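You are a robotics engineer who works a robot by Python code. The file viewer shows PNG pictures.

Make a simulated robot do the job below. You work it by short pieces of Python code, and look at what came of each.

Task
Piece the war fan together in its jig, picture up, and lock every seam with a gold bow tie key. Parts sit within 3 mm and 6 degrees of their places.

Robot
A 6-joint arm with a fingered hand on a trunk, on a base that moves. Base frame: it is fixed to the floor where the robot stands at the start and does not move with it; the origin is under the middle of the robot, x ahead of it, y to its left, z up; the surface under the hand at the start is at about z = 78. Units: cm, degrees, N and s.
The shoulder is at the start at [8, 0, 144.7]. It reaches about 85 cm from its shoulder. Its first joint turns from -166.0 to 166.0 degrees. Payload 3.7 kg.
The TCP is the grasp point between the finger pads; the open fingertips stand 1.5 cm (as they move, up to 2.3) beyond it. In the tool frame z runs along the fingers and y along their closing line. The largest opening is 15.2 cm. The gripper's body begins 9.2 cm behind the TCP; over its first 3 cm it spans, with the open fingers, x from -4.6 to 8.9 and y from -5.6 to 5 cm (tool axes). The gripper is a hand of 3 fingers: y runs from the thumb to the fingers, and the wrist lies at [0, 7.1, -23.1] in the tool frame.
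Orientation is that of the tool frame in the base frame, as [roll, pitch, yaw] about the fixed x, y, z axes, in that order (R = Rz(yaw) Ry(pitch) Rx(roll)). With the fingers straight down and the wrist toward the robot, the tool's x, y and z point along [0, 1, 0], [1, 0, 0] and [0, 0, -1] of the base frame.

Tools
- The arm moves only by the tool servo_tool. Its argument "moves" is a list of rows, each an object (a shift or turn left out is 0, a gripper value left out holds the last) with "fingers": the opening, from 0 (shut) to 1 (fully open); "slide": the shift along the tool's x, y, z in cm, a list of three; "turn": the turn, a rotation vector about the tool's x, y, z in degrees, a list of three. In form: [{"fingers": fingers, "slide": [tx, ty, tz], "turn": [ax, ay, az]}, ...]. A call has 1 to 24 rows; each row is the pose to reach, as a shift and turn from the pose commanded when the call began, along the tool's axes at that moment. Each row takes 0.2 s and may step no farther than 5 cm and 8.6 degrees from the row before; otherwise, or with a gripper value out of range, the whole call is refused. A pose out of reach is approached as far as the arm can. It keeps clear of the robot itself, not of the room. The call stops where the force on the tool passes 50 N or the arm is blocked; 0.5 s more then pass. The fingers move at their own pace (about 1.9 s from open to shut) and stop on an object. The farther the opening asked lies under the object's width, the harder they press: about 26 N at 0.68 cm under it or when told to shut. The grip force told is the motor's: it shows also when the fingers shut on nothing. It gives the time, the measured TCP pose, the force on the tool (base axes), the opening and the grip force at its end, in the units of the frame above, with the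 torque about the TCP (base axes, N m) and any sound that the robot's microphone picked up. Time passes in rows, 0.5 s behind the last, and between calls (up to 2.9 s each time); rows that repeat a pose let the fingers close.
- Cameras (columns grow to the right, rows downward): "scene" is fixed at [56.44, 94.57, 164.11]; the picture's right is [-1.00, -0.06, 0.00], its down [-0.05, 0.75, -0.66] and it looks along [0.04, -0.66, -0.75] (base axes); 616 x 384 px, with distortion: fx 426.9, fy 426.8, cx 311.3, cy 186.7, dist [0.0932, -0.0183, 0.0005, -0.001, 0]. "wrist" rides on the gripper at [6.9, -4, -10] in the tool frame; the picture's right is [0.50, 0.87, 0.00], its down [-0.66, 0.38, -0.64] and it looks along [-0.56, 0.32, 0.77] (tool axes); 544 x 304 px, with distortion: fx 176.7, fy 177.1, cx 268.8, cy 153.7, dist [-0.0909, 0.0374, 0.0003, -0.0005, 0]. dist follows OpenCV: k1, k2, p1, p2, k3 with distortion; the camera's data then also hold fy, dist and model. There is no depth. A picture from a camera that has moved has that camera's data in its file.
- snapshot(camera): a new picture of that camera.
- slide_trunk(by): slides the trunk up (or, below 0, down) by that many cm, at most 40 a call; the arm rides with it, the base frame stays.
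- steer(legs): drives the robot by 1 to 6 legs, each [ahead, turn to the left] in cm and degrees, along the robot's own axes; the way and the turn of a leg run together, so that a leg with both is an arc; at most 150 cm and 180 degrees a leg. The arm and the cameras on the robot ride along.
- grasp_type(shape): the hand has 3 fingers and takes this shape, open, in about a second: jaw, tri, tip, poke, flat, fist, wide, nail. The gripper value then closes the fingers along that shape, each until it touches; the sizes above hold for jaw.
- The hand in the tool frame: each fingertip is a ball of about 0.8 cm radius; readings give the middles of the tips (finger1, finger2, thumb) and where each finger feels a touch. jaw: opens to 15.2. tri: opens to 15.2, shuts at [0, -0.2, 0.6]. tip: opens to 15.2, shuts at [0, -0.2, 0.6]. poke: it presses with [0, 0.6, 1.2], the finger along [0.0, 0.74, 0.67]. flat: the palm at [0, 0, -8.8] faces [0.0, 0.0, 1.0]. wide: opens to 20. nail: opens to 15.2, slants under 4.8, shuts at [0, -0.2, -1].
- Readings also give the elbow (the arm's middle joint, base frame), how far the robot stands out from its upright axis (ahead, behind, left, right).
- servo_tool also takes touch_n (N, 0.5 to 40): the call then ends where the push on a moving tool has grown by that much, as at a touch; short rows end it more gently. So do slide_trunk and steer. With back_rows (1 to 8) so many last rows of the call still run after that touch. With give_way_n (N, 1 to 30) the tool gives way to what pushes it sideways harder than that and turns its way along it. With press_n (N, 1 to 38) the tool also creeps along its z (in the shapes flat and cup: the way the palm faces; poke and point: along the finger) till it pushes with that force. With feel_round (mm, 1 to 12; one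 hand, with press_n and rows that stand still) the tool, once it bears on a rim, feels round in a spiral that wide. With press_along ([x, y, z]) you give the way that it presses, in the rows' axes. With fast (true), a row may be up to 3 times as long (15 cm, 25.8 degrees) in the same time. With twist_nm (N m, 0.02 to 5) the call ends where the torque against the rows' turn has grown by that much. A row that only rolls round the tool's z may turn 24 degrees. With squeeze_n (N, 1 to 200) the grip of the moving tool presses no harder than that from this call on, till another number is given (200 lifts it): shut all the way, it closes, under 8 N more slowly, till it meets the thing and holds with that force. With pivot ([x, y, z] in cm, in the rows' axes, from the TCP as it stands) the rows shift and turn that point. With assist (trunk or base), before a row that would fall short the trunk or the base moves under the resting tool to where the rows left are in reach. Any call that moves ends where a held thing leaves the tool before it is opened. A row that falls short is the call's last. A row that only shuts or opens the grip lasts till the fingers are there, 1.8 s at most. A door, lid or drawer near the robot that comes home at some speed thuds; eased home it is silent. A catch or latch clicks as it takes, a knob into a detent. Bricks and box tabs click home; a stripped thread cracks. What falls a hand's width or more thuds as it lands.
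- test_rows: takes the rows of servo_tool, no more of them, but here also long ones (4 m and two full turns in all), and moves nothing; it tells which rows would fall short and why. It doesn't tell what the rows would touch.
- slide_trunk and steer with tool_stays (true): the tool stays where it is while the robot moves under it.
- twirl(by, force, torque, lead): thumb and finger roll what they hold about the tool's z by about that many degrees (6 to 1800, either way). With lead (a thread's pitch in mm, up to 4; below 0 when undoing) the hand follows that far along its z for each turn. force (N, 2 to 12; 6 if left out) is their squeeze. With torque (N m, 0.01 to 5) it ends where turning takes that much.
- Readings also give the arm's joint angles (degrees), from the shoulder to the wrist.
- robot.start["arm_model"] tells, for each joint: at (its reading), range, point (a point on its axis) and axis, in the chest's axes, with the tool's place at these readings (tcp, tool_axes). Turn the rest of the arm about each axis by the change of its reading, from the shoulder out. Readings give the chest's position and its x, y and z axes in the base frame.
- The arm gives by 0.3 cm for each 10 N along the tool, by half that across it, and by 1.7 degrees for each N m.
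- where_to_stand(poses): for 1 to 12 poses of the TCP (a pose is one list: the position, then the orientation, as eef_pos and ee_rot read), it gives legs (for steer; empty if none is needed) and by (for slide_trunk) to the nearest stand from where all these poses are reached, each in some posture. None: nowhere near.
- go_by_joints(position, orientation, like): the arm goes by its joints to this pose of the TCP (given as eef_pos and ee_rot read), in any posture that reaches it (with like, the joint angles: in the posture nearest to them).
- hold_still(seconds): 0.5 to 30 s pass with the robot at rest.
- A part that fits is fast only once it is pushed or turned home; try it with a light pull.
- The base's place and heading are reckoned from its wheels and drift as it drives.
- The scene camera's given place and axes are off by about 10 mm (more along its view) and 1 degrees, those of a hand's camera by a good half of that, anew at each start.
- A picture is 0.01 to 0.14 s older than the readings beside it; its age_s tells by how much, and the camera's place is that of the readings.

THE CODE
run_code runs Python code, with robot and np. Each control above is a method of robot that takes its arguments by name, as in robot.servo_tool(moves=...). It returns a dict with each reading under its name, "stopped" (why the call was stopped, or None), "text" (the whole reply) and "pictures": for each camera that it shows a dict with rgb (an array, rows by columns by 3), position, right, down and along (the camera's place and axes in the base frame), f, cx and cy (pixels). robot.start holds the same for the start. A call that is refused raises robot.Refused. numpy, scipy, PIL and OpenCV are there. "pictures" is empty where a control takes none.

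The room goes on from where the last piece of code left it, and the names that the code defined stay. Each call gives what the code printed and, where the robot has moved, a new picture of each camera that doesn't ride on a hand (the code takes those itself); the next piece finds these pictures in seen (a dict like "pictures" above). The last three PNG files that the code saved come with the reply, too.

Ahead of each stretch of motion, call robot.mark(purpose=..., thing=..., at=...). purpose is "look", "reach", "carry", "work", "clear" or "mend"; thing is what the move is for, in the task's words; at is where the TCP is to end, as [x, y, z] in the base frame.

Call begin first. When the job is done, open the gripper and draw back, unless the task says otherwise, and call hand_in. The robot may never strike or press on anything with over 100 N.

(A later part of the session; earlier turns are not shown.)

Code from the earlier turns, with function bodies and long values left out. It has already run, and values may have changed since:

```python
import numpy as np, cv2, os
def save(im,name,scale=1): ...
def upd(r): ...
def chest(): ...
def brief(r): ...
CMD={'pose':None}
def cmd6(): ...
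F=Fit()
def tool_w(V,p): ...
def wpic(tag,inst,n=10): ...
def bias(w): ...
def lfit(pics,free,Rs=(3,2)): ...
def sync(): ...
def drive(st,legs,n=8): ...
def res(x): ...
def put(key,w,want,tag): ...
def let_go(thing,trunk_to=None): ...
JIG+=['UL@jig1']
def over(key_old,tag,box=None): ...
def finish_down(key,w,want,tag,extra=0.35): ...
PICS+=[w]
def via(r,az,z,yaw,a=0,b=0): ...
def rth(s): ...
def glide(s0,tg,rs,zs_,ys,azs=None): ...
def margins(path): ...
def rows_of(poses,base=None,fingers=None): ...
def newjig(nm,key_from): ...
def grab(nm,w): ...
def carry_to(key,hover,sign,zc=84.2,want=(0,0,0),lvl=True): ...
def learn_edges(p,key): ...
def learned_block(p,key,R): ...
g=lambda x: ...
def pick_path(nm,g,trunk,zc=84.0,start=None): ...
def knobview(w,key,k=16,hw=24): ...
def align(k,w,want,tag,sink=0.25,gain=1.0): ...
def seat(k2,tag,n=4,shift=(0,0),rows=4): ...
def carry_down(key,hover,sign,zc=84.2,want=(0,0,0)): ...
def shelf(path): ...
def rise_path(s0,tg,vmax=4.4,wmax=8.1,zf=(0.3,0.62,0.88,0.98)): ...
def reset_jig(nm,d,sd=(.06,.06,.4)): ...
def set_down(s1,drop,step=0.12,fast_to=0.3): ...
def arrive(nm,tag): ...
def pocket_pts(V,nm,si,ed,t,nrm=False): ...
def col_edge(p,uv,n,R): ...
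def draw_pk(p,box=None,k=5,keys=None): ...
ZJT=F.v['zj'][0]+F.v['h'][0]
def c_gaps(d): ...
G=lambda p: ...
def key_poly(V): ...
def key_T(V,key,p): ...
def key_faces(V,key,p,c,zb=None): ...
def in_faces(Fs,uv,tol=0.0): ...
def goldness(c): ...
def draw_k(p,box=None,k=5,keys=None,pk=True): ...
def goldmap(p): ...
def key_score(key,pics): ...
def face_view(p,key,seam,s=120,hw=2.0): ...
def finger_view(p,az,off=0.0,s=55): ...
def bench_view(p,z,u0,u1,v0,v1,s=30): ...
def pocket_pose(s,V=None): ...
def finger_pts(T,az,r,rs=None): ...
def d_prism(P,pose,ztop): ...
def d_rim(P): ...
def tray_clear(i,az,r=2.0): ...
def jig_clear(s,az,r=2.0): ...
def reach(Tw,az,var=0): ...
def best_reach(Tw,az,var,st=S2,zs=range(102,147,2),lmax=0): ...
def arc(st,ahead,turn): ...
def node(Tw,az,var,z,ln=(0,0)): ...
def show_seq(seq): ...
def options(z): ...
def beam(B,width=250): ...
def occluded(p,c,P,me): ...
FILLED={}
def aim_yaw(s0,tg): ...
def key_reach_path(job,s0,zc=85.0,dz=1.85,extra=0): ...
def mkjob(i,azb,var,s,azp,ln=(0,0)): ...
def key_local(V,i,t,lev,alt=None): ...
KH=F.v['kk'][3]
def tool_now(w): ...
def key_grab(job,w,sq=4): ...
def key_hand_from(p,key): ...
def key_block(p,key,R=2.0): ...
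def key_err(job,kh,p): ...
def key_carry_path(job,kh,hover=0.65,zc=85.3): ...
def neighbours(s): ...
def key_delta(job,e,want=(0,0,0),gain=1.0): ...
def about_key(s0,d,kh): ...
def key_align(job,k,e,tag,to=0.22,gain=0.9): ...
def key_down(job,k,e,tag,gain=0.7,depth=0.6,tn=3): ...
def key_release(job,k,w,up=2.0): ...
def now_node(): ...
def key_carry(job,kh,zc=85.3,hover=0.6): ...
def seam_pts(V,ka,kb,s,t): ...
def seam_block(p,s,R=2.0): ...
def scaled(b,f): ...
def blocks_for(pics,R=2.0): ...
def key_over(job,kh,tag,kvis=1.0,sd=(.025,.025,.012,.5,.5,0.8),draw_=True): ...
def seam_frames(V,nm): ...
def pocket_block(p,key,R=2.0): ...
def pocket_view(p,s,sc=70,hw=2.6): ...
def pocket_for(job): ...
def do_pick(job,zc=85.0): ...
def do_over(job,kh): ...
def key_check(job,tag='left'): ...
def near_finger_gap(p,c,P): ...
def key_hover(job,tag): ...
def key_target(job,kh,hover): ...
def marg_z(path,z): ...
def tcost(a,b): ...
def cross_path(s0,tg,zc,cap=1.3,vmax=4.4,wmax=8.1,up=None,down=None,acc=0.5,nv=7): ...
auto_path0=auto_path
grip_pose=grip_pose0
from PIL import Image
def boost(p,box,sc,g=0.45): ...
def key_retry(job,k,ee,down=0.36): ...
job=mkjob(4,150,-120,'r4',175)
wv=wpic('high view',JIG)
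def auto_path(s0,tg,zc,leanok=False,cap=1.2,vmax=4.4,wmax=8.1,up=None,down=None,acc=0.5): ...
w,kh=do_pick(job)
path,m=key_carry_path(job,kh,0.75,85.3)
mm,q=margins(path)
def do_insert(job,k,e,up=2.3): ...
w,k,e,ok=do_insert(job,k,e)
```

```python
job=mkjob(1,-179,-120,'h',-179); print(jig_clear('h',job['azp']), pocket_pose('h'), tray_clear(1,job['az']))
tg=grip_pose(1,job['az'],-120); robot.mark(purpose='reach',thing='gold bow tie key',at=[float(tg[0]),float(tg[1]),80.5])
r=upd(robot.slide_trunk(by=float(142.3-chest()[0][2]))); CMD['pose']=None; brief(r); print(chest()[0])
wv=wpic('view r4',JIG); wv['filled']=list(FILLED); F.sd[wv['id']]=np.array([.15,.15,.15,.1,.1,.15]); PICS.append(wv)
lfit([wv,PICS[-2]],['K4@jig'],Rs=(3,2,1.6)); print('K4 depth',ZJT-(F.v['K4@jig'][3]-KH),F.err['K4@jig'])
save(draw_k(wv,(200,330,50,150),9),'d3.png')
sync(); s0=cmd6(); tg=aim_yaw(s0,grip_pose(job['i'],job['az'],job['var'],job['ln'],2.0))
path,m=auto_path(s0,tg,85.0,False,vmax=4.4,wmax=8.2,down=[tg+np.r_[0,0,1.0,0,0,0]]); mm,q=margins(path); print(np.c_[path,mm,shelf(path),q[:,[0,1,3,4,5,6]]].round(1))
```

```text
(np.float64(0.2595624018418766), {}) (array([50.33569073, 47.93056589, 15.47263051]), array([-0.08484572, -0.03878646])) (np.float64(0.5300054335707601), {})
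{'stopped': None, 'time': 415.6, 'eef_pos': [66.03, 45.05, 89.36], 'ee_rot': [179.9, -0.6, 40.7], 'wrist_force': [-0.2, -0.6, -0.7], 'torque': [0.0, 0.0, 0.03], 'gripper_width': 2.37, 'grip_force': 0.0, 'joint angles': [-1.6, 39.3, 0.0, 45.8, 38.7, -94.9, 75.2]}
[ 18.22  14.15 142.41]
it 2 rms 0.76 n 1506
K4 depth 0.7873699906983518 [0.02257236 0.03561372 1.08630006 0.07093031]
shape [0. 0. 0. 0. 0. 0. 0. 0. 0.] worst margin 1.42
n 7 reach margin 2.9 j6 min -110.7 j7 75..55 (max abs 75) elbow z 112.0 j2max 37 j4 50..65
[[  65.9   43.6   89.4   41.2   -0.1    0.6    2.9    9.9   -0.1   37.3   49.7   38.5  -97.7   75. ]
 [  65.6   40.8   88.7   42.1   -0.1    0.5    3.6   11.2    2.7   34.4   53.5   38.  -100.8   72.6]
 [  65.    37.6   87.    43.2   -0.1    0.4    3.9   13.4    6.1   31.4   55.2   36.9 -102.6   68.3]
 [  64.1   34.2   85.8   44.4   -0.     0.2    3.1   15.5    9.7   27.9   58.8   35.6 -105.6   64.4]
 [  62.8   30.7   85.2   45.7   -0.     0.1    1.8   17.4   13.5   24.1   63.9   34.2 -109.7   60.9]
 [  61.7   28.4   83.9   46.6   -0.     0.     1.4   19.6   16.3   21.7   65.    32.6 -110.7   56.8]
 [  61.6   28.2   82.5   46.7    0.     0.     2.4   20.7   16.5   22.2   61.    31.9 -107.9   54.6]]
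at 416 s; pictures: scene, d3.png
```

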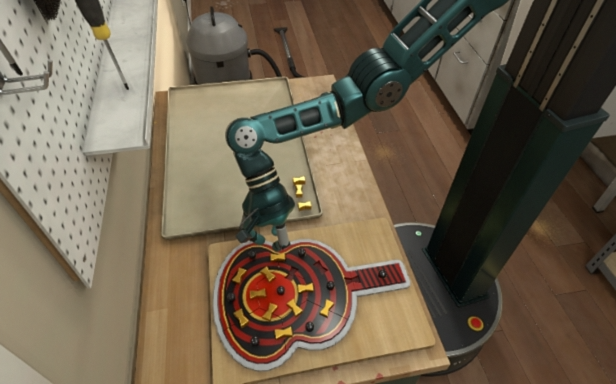

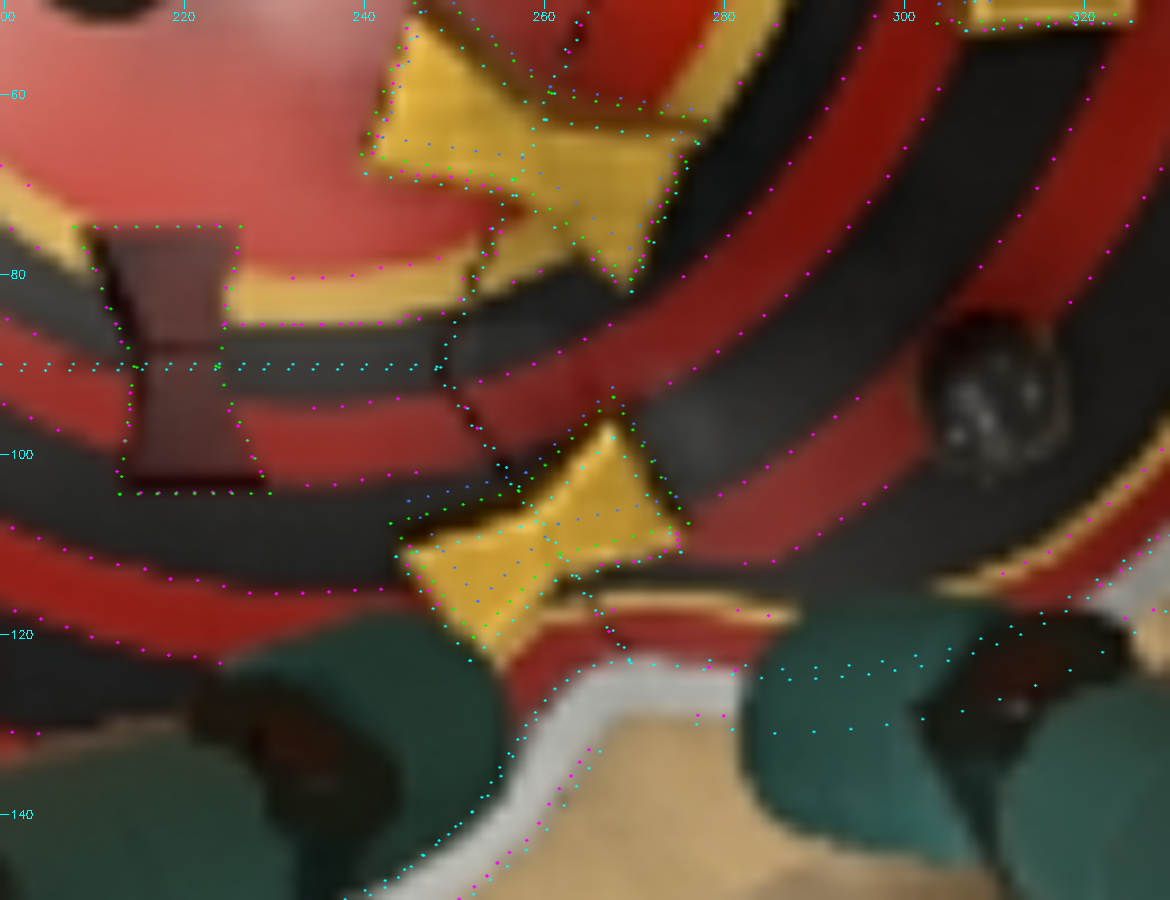

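```python
w,kh=do_pick(job)
path,m=key_carry_path(job,kh,0.65,85.3); print(m,shelf(path).min()); mm,q=margins(path); print(np.c_[path,mm,q[:,[0,1,3,4,5,6]]].round(1))
```

```text
shape [0. 0. 0. 0. 0. 0. 0. 0. 0.] worst margin 1.42
n 7 reach margin 2.9 j6 min -110.7 j7 75..55 (max abs 75) elbow z 112.0 j2max 37 j4 50..65
{'stopped': None, 'time': 417.4, 'eef_pos': [61.45, 28.29, 82.49], 'ee_rot': [180.0, -0.2, 46.4], 'wrist_force': [-0.1, 0.3, 0.3], 'torque': [0.0, -0.02, 0.01], 'gripper_width': 2.37, 'grip_force': 0.0, 'joint angles': [16.6, 21.8, 0.0, 61.8, 32.1, -108.0, 55.0]}
it 3 rms 0.54 n 101
K1@tray [62.56 27.13 14.91] +- [0.04 0.04 0.52]
w137 [ 0.12  0.03  0.05 -0.    0.    0.03] +- [0.04 0.06 0.05 0.1  0.1  0.14]
shift [ 0.09 -0.08 -2.04 -0.32  0.    0.  ]
n 6 reach margin 3.8 j6 min -107.6 j7 55..52 (max abs 55) elbow z 112.1 j2max 23 j4 54..61
{'stopped': None, 'time': 418.9, 'eef_pos': [61.68, 28.18, 80.47], 'ee_rot': [180.0, -0.2, 46.4], 'wrist_force': [-0.2, -0.1, -0.2], 'torque': [-0.01, 0.0, -0.03], 'gripper_width': 2.37, 'grip_force': 0.0, 'joint angles': [16.7, 23.6, 0.0, 54.3, 31.2, -103.2, 51.8]}
{'stopped': None, 'time': 420.2, 'eef_pos': [61.69, 28.18, 80.46], 'ee_rot': [180.0, -0.2, 46.4], 'wrist_force': [0.8, 0.2, -0.6], 'torque': [0.01, -0.03, 0.0], 'gripper_width': 1.12, 'grip_force': 3.2, 'joint angles': [16.7, 23.6, 0.0, 54.3, 31.2, -103.2, 51.8]}
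[[1.13, 0.51, 0.62], [-1.18, 0.67, 0.6], [-0.04, -1.29, 0.55]] [[0.55, 0.25, 0.57], [-0.71, 0.28, 0.63], [-0.18, -0.74, 0.63]]
it 1 rms 0.6 n 95
K1@tray2 [62.59 27.03 14.14] +- [0.02 0.03 0.55]
w138 [ 0.02 -0.01  0.06 -0.06  0.01 -0.05] +- [0.01 0.04 0.03 0.09 0.1  0.09]
in hand [ -0.84  -0.43   0.33   0.09  -0.1  -31.03]
shape [0. 0. 0. 0. 0. 0. 0. 0. 0.] worst margin 1.39
n 9 reach margin 5.3 j6 min -110.8 j7 55..86 (max abs 87) elbow z 110.6 j2max 22 j4 62..75
1.3866990848931522 18.98965440446497
[[  61.6   28.1   80.8   46.4    0.    -0.     3.7   16.7   23.4   55.2   31.2 -103.9   52.3]
 [  61.6   28.1   81.4   46.4    0.    -0.     3.2   16.7   22.9   57.4   31.5 -105.3   53.2]
 [  61.6   28.1   82.8   46.4    0.    -0.     2.2   16.7   22.    62.    32.1 -108.5   55.2]
 [  61.1   30.1   84.6   46.5   -0.     0.     1.4   13.9   20.9   67.7   33.9 -110.8   60.3]
 [  59.9   33.7   85.2   46.6   -0.     0.     1.9    8.5   20.    70.5   36.  -109.4   66. ]
 [  58.2   37.3   85.3   46.7   -0.     0.     2.7    3.    19.2   72.    37.4 -106.8   70.9]
 [  56.2   40.7   85.3   46.9   -0.     0.1    3.7   -2.5   18.4   73.3   38.5 -103.8   75.6]
 [  53.9   43.8   85.2   47.    -0.1    0.1    4.9   -8.1   17.6   74.2   39.3 -100.4   80. ]
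 [  51.3   46.7   84.7   47.1   -0.1    0.1    6.2  -13.7   16.8   74.3   39.7  -96.5   83.9]
 [  49.2   48.7   84.7   47.2   -0.1    0.1    7.   -17.8   16.2   75.2   39.9  -94.1   87.1]
 [  49.1   48.8   83.5   47.2   -0.1    0.1    7.6  -18.1   16.4   72.2   39.8  -91.8   85.6]]
at 420 s; pictures: scene, d1.png, d2.png
```

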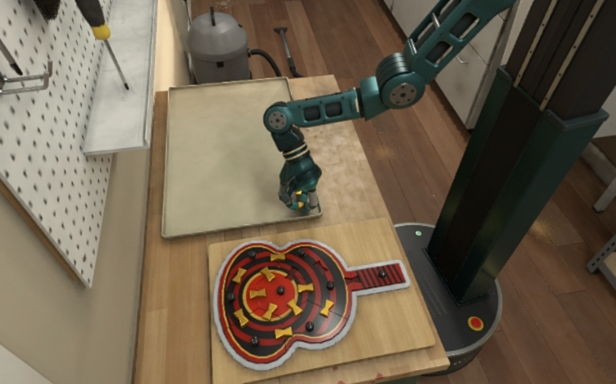

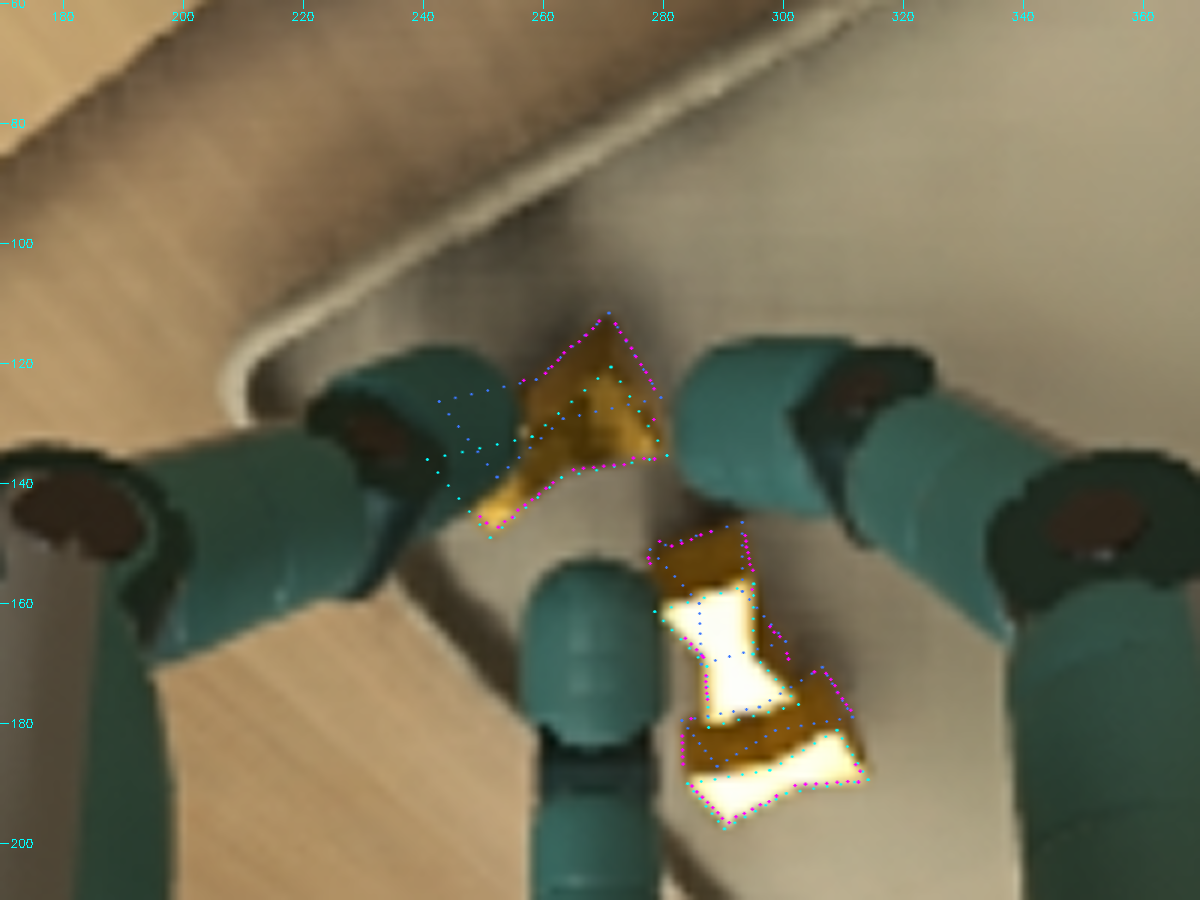

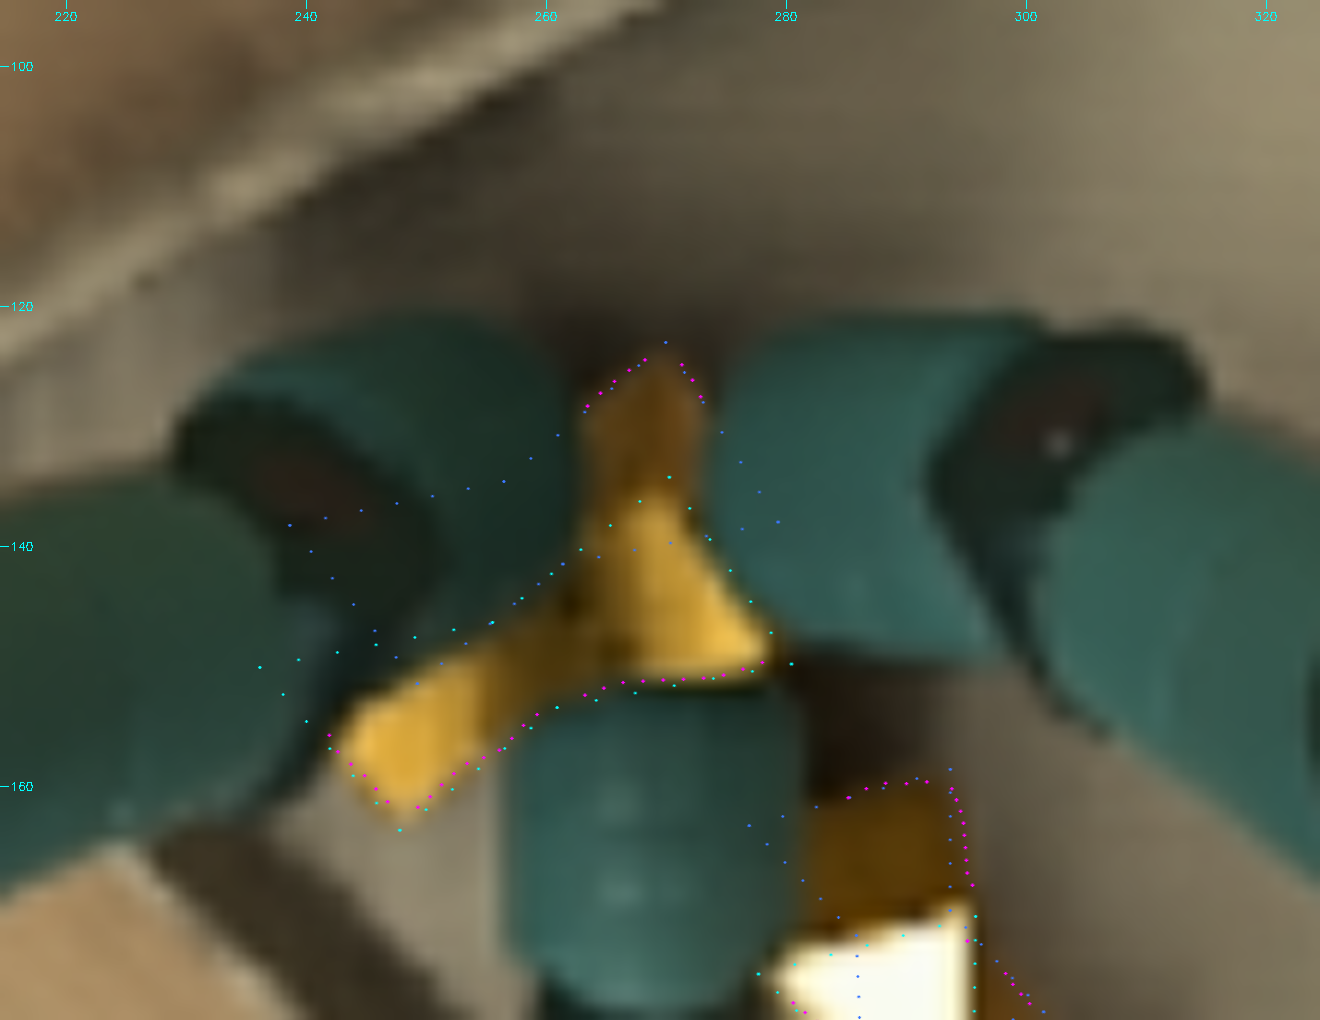

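```python
w,k,e=key_carry(job,kh,hover=0.65)
w,k,e=key_align(job,k,e,'K%d low'%job['i'],to=0.25,gain=0.7)
```

```text
shape [0. 0. 0. 0. 0. 0. 0. 0. 0.] worst margin 1.39
n 9 reach margin 5.3 j6 min -110.8 j7 55..86 (max abs 87) elbow z 110.6 j2max 22 j4 62..75
{'stopped': None, 'time': 422.9, 'eef_pos': [49.24, 48.86, 83.54], 'ee_rot': [179.6, 0.2, 46.7], 'wrist_force': [0.1, 0.6, 0.7], 'torque': [0.0, 0.01, 0.01], 'gripper_width': 1.15, 'grip_force': 4.1, 'joint angles': [-18.2, 16.6, 0.0, 72.2, 39.5, -91.7, 86.2]}
it 3 rms 0.83 n 493
it 3 rms 0.78 n 513
in hand change [ 0.    0.   -0.    0.14  0.23 -0.06] n 32
K1 over err [ 0.02  0.03 -0.79  0.56] halves [-0.11  0.01]
{'stopped': None, 'time': 424.0, 'eef_pos': [49.15, 48.96, 83.05], 'ee_rot': [179.7, 0.3, 47.2], 'wrist_force': [0.3, -0.2, -0.2], 'torque': [-0.03, 0.0, -0.01], 'gripper_width': 1.24, 'grip_force': 4.3, 'joint angles': [-18.2, 17.0, 0.0, 70.8, 39.5, -91.3, 85.3]}
it 3 rms 0.86 n 490
it 3 rms 0.8 n 502
in hand change [-0.03  0.01 -0.01  0.05 -0.16  0.31] n 29
K1 low err [-0.04  0.02 -0.4   0.3 ] halves [-0.12  0.05]
at 424 s; pictures: scene, d1.png
```

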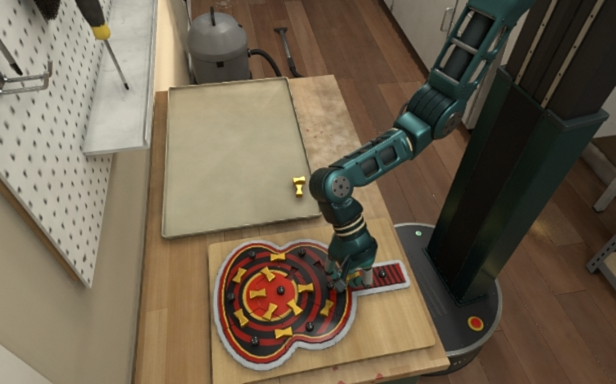

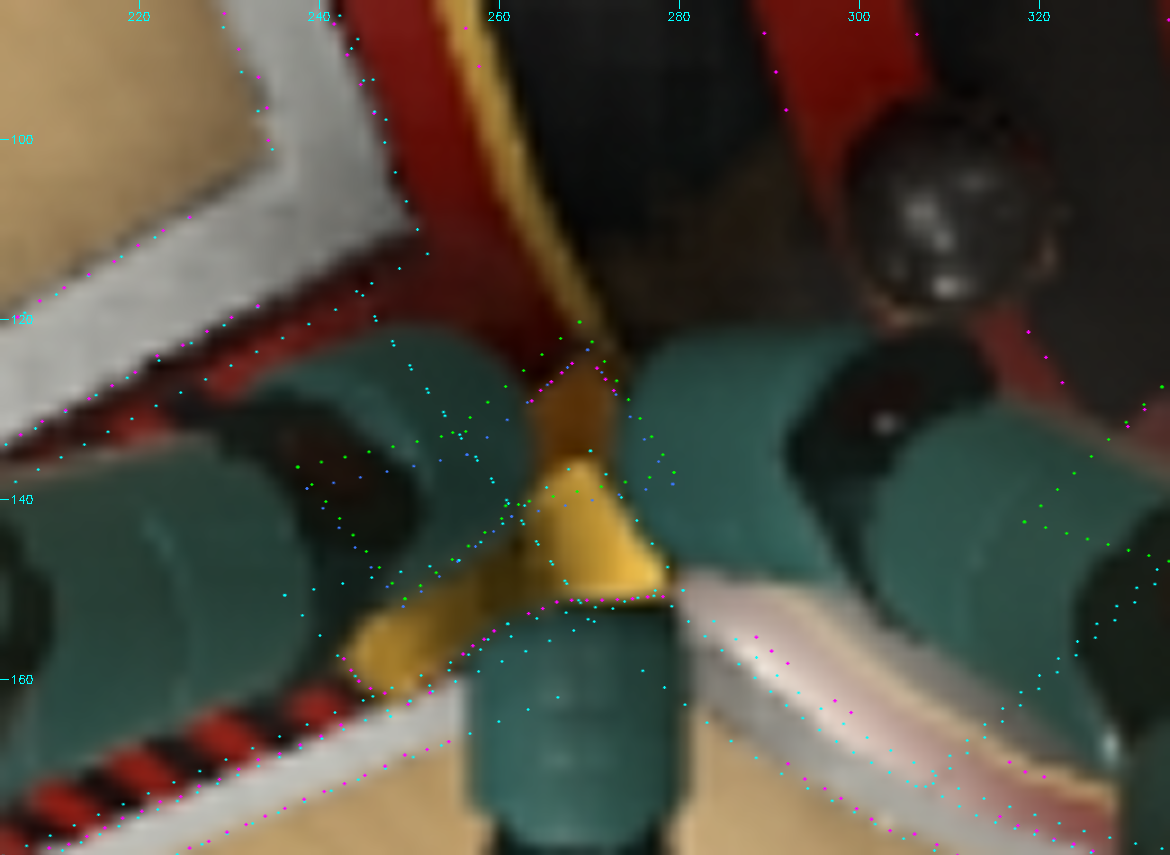

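```python
print(pocket_pose('h'))
w,k,e,ok=do_insert(job,k,e); print(ok)
```

```text
(array([50.31145227, 47.97007981, 15.41099966]), array([-0.11911422,  0.05029706]))
{'stopped': None, 'time': 425.7, 'eef_pos': [49.2, 48.91, 82.44], 'ee_rot': [179.6, 0.1, 47.8], 'wrist_force': [0.1, -0.9, 0.1], 'torque': [0.01, 0.01, -0.02], 'gripper_width': 1.18, 'grip_force': 3.3, 'joint angles': [-18.3, 17.4, 0.0, 68.8, 39.5, -90.3, 83.9]}
[[0.46, 0.24, 0.61], [-0.81, 0.22, 0.58], [-0.21, -0.8, 0.58]]
it 3 rms 0.88 n 466
it 2 rms 0.79 n 470
in hand change [-0.04  0.03 -0.01 -0.02 -0.4   0.45] n 24
K1 down err [-0.02  0.04  0.08 -0.38] halves [-0.12  0.07]
tips over the fan 0.01
{'stopped': None, 'time': 428.1, 'eef_pos': [49.22, 49.05, 84.68], 'ee_rot': [179.7, 0.2, 47.8], 'wrist_force': [-0.7, -0.5, -0.4], 'torque': [0.02, -0.01, 0.03], 'gripper_width': 2.37, 'grip_force': 0.0, 'joint angles': [-18.3, 16.7, 0.0, 74.8, 39.6, -94.4, 87.2]}
[]
it 2 rms 0.76 n 568
key vs pocket [-0.01  0.01] -0.4 foot depth 0.76 +- 0.07
True
at 428 s; pictures: scene, d1.png, d3.png
```

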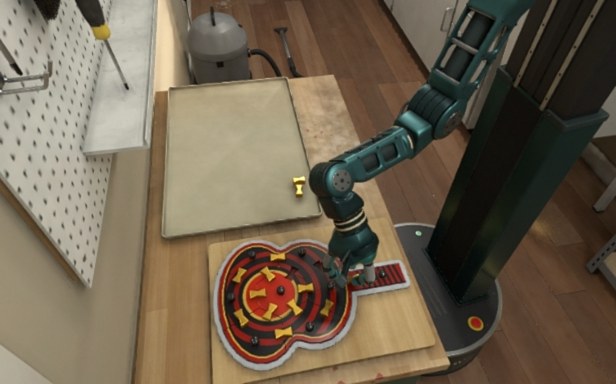

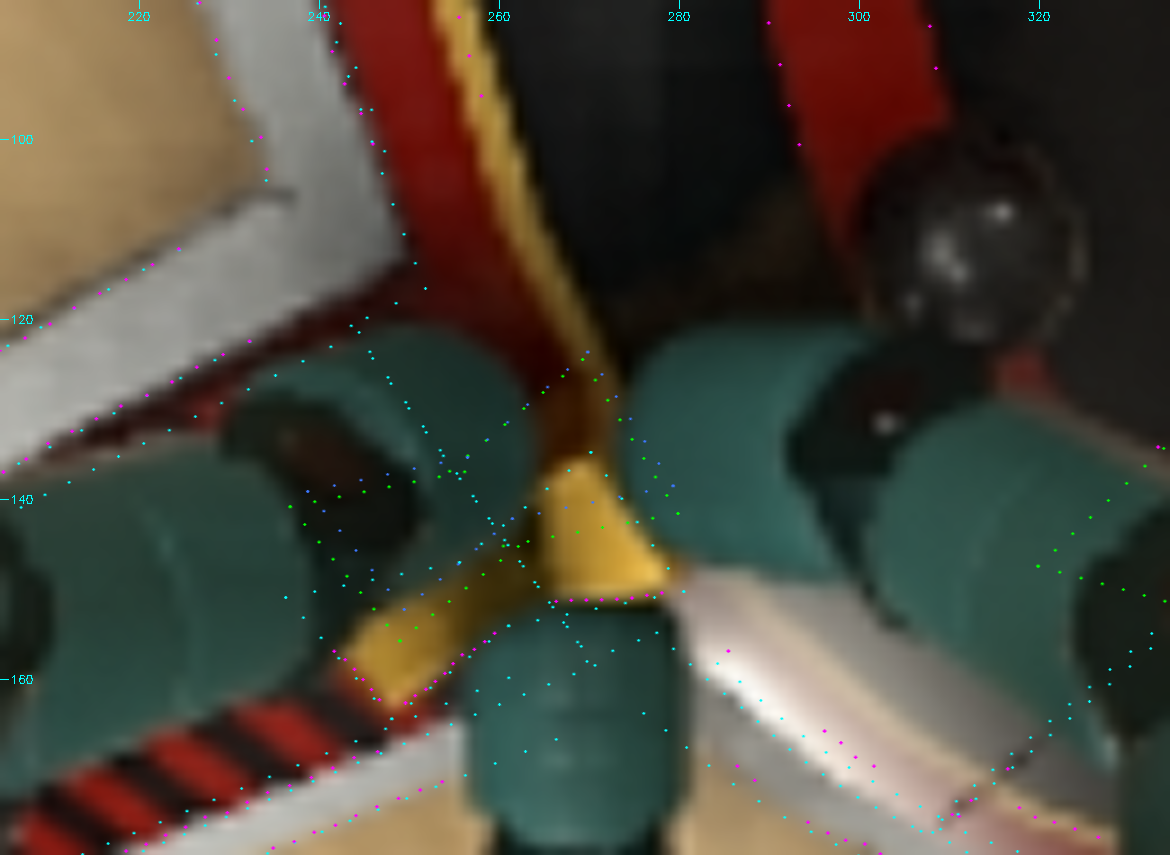

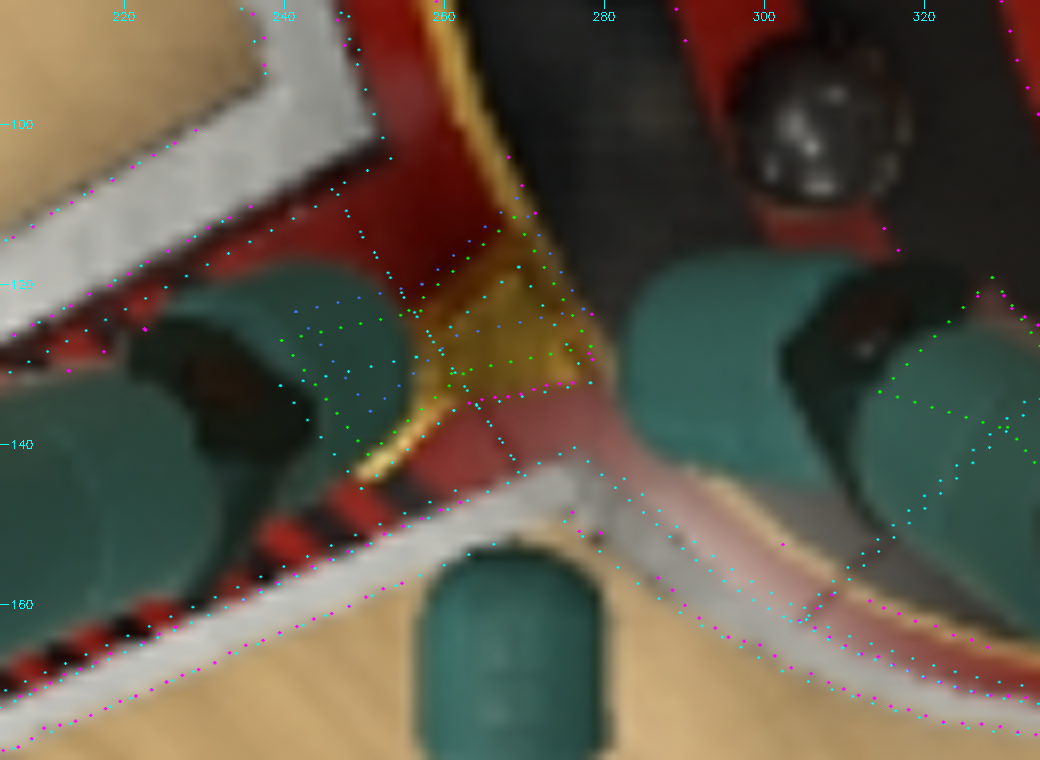

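```python
job=mkjob(2,-99,120,'c4',-126); print(jig_clear('c4',job['azp'],1.75), pocket_pose('c4'), tray_clear(2,job['az']))
w,kh=do_pick(job)
path,m=key_carry_path(job,kh,0.65,85.3); print(m,shelf(path).min())
```

```text
(np.float64(0.2720732167700063), {}) (array([  63.63447373,   47.44915464, -111.2556449 ]), array([-0.01312386, -0.03535502])) (np.float64(1.0832442902949957), {1: np.float64(0.12)})
shape [0. 0. 0. 0. 0. 0. 0. 0. 0.] worst margin 6.12
n 9 reach margin 7.7 j6 min -96.6 j7 87..82 (max abs 87) elbow z 110.2 j2max 16 j4 72..78
{'stopped': None, 'time': 430.4, 'eef_pos': [62.6, 23.92, 82.41], 'ee_rot': [179.8, 0.2, 7.3], 'wrist_force': [0.1, -1.7, 0.1], 'torque': [-0.01, -0.01, 0.01], 'gripper_width': 2.35, 'grip_force': 0.1, 'joint angles': [25.3, 15.0, 0.0, 72.2, 39.4, -93.2, 82.2]}
it 3 rms 0.58 n 66
K2@tray [64.43 22.19 95.94] +- [0.04 0.04 0.52]
w143 [ 0.08 -0.05 -0.07  0.   -0.01 -0.01] +- [0.05 0.05 0.06 0.1  0.1  0.15]
shift [ 0.04  0.01 -1.82 -0.2   0.    0.  ]
n 6 reach margin 6.5 j6 min -92.9 j7 82..79 (max abs 82) elbow z 110.3 j2max 15 j4 68..72
{'stopped': None, 'time': 431.9, 'eef_pos': [62.67, 23.87, 80.79], 'ee_rot': [179.7, 0.2, 6.8], 'wrist_force': [0.6, 0.2, -0.6], 'torque': [0.0, -0.01, -0.01], 'gripper_width': 2.35, 'grip_force': 0.1, 'joint angles': [25.3, 15.6, 0.0, 67.5, 39.3, -89.6, 80.0]}
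{'stopped': None, 'time': 433.1, 'eef_pos': [62.66, 23.87, 80.78], 'ee_rot': [179.8, 0.2, 6.9], 'wrist_force': [0.2, -0.2, 0.7], 'torque': [0.01, 0.02, 0.02], 'gripper_width': 1.13, 'grip_force': 3.4, 'joint angles': [25.3, 15.6, 0.0, 67.6, 39.3, -89.7, 80.0]}
[[1.17, 0.7, 0.52], [-1.17, 0.73, 0.64], [-0.05, -1.3, 0.59]] [[0.62, 0.47, 0.63], [-0.59, 0.48, 0.52], [0.1, -0.71, 0.59]]
it 1 rms 0.76 n 61
K2@tray2 [64.42 22.13 94.38] +- [0.02 0.02 0.55]
w144 [-0.04 -0.04 -0.14 -0.    0.01 -0.02] +- [0.03 0.03 0.04 0.1  0.1  0.1 ]
in hand [ 0.08  0.92  0.37  0.22  0.21 88.66]
shape [0. 0. 0. 0. 0. 0. 0. 0. 0.] worst margin 5.32
n 9 reach margin 5.3 j6 min -94.0 j7 83..136 (max abs 137) elbow z 110.2 j2max 23 j4 62..77
5.3187225021926565 14.61207395018771
at 433 s; pictures: scene, d1.png, d2.png
```

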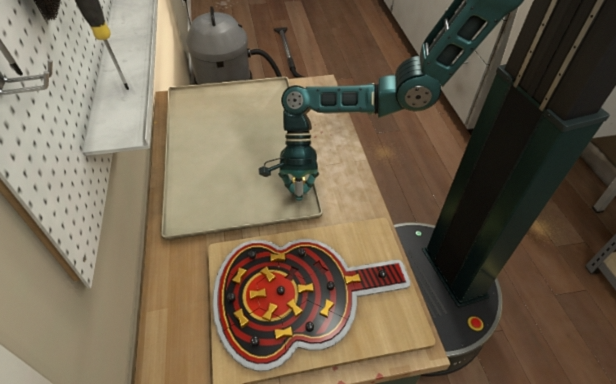

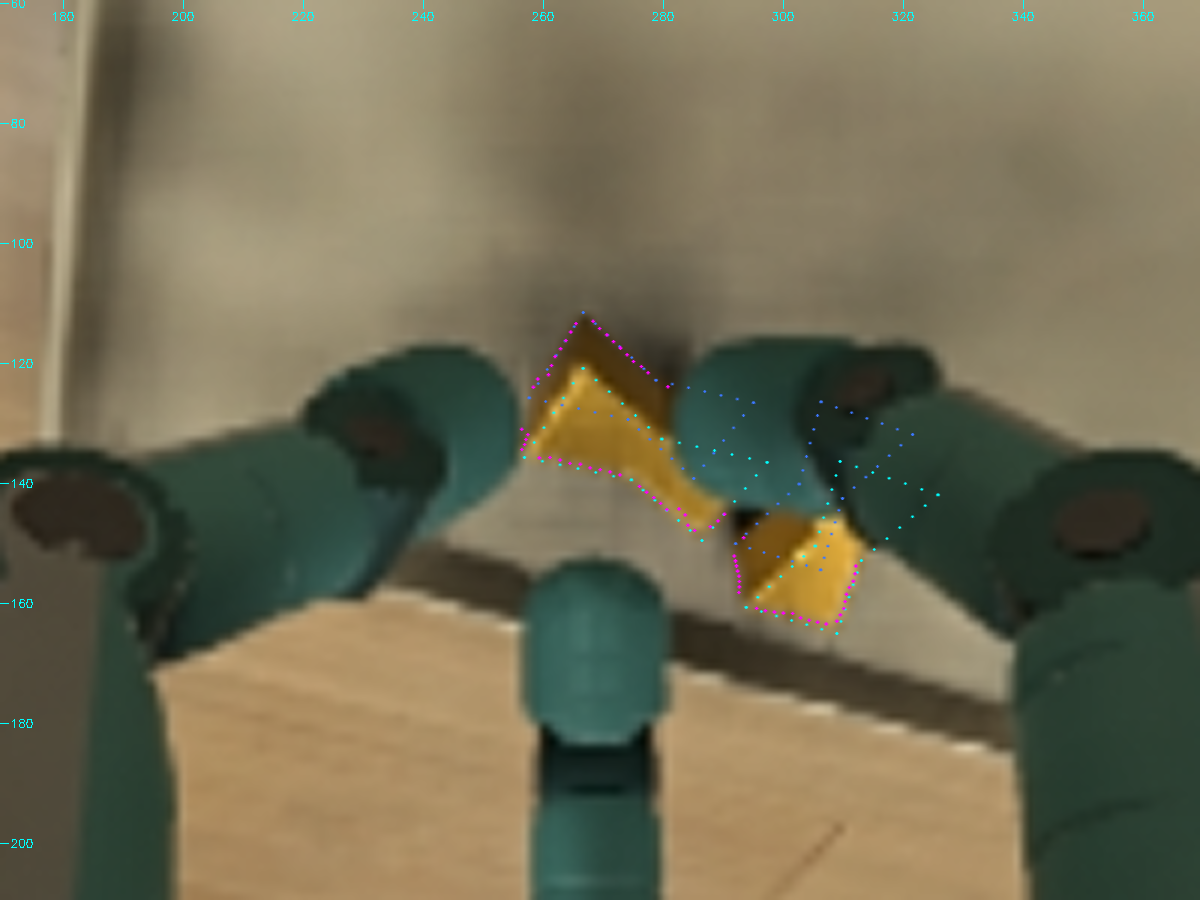

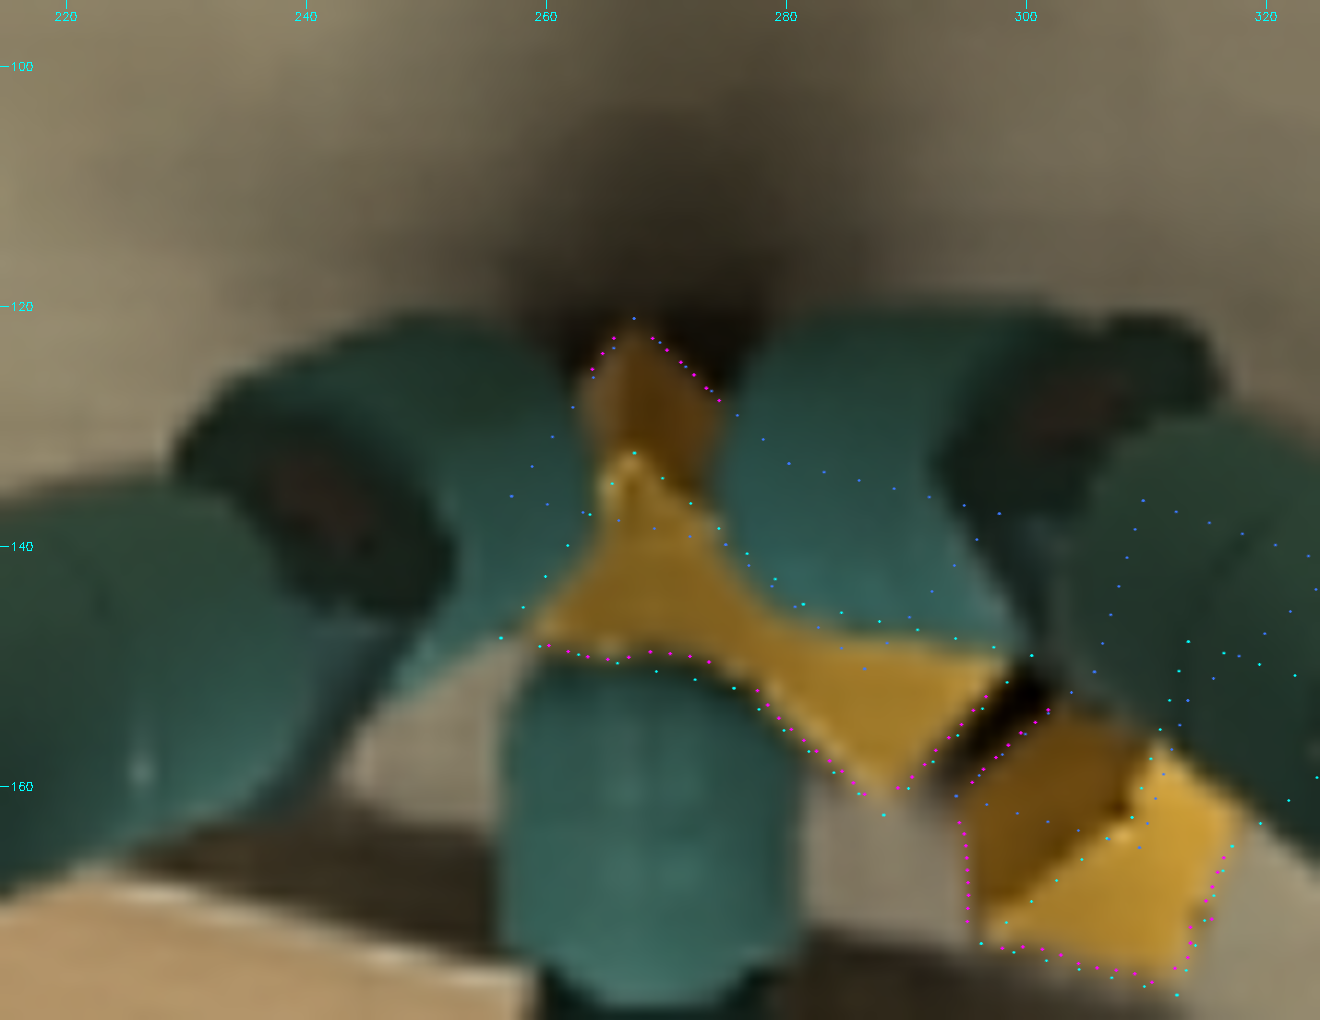

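```python
w,k,e=key_carry(job,kh,hover=0.7)
w,k,e=key_align(job,k,e,'K%d low'%job['i'],to=0.28,gain=0.7)
```

```text
shape [0. 0. 0. 0. 0. 0. 0. 0. 0.] worst margin 5.35
n 9 reach margin 5.4 j6 min -94.0 j7 83..136 (max abs 137) elbow z 110.2 j2max 23 j4 62..77
{'stopped': None, 'time': 435.7, 'eef_pos': [61.68, 49.18, 83.6], 'ee_rot': [179.8, 0.4, -19.4], 'wrist_force': [0.2, -0.3, 0.1], 'torque': [0.03, -0.02, 0.04], 'gripper_width': 1.13, 'grip_force': 3.9, 'joint angles': [-11.7, 22.9, 0.0, 62.7, 26.6, -54.3, 136.2]}
it 3 rms 0.89 n 632
it 2 rms 0.8 n 657
in hand change [ 0.05  0.01  0.    0.07 -0.03  1.26] n 37
K2 over err [-0.01 -0.01  1.03  0.73] halves [-0.   -0.03]
{'stopped': None, 'time': 436.6, 'eef_pos': [61.79, 49.15, 82.98], 'ee_rot': [179.7, 0.5, -19.9], 'wrist_force': [-1.3, -0.4, 0.1], 'torque': [0.03, 0.02, -0.01], 'gripper_width': 1.14, 'grip_force': 3.8, 'joint angles': [-11.7, 23.2, 0.0, 60.9, 26.8, -52.8, 135.9]}
it 3 rms 0.85 n 600
it 2 rms 0.74 n 636
in hand change [ 0.03  0.    0.    0.09 -0.16  1.32] n 38
K2 low err [-0.05  0.06  0.47  0.18] halves [-0.01 -0.01]
at 437 s; pictures: scene, d1.png
```

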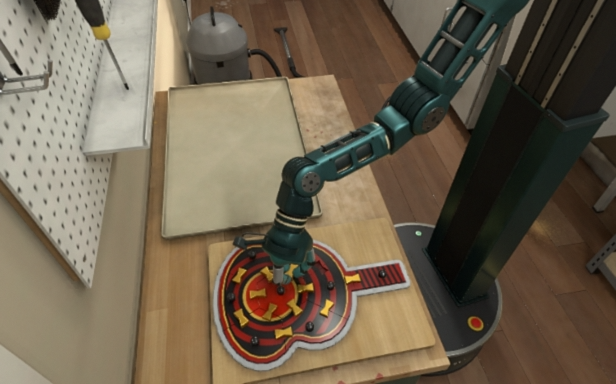

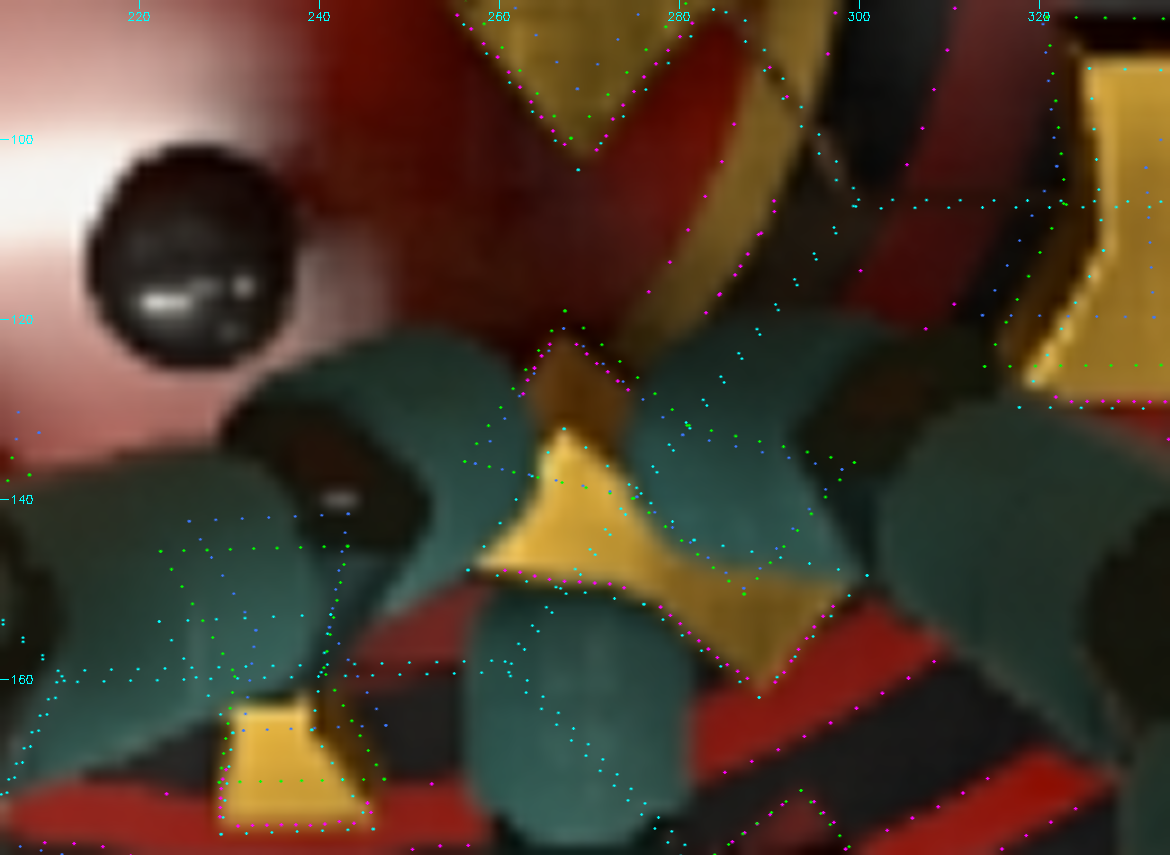

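```python
KOPEN=0.13
try:
    w,k,e,ok=do_insert(job,k,e); print(ok)
finally: KOPEN=0.16
```

```text
{'stopped': None, 'time': 437.9, 'eef_pos': [61.71, 49.16, 82.6], 'ee_rot': [179.7, 0.4, -20.4], 'wrist_force': [0.5, -0.7, 0.7], 'torque': [-0.03, -0.01, 0.01], 'gripper_width': 1.14, 'grip_force': 4.0, 'joint angles': [-11.8, 23.3, 0.0, 59.5, 26.9, -51.4, 135.9]}
[[0.53, 0.53, 0.63], [-0.45, 0.43, 0.6], [-0.06, -0.7, 0.64]]
it 3 rms 0.84 n 594
it 1 rms 0.77 n 612
in hand change [ 0.04  0.04  0.   -0.19  0.02  0.58] n 27
K2 down err [ 0.03 -0.   -1.01 -0.38] halves [-0.02  0.01]
tips over the fan 0.06
{'stopped': None, 'time': 440.2, 'eef_pos': [61.82, 49.18, 84.88], 'ee_rot': [179.7, 0.3, -20.5], 'wrist_force': [0.1, -0.3, 0.3], 'torque': [-0.01, -0.04, 0.0], 'gripper_width': 2.05, 'grip_force': 0.0, 'joint angles': [-11.8, 22.3, 0.0, 66.2, 25.1, -56.5, 138.9]}
[]
it 1 rms 0.76 n 681
key vs pocket [0.01 0.  ] 0.5 foot depth 0.76 +- 0.07
True
at 440 s; pictures: scene, d1.png, d3.png
```

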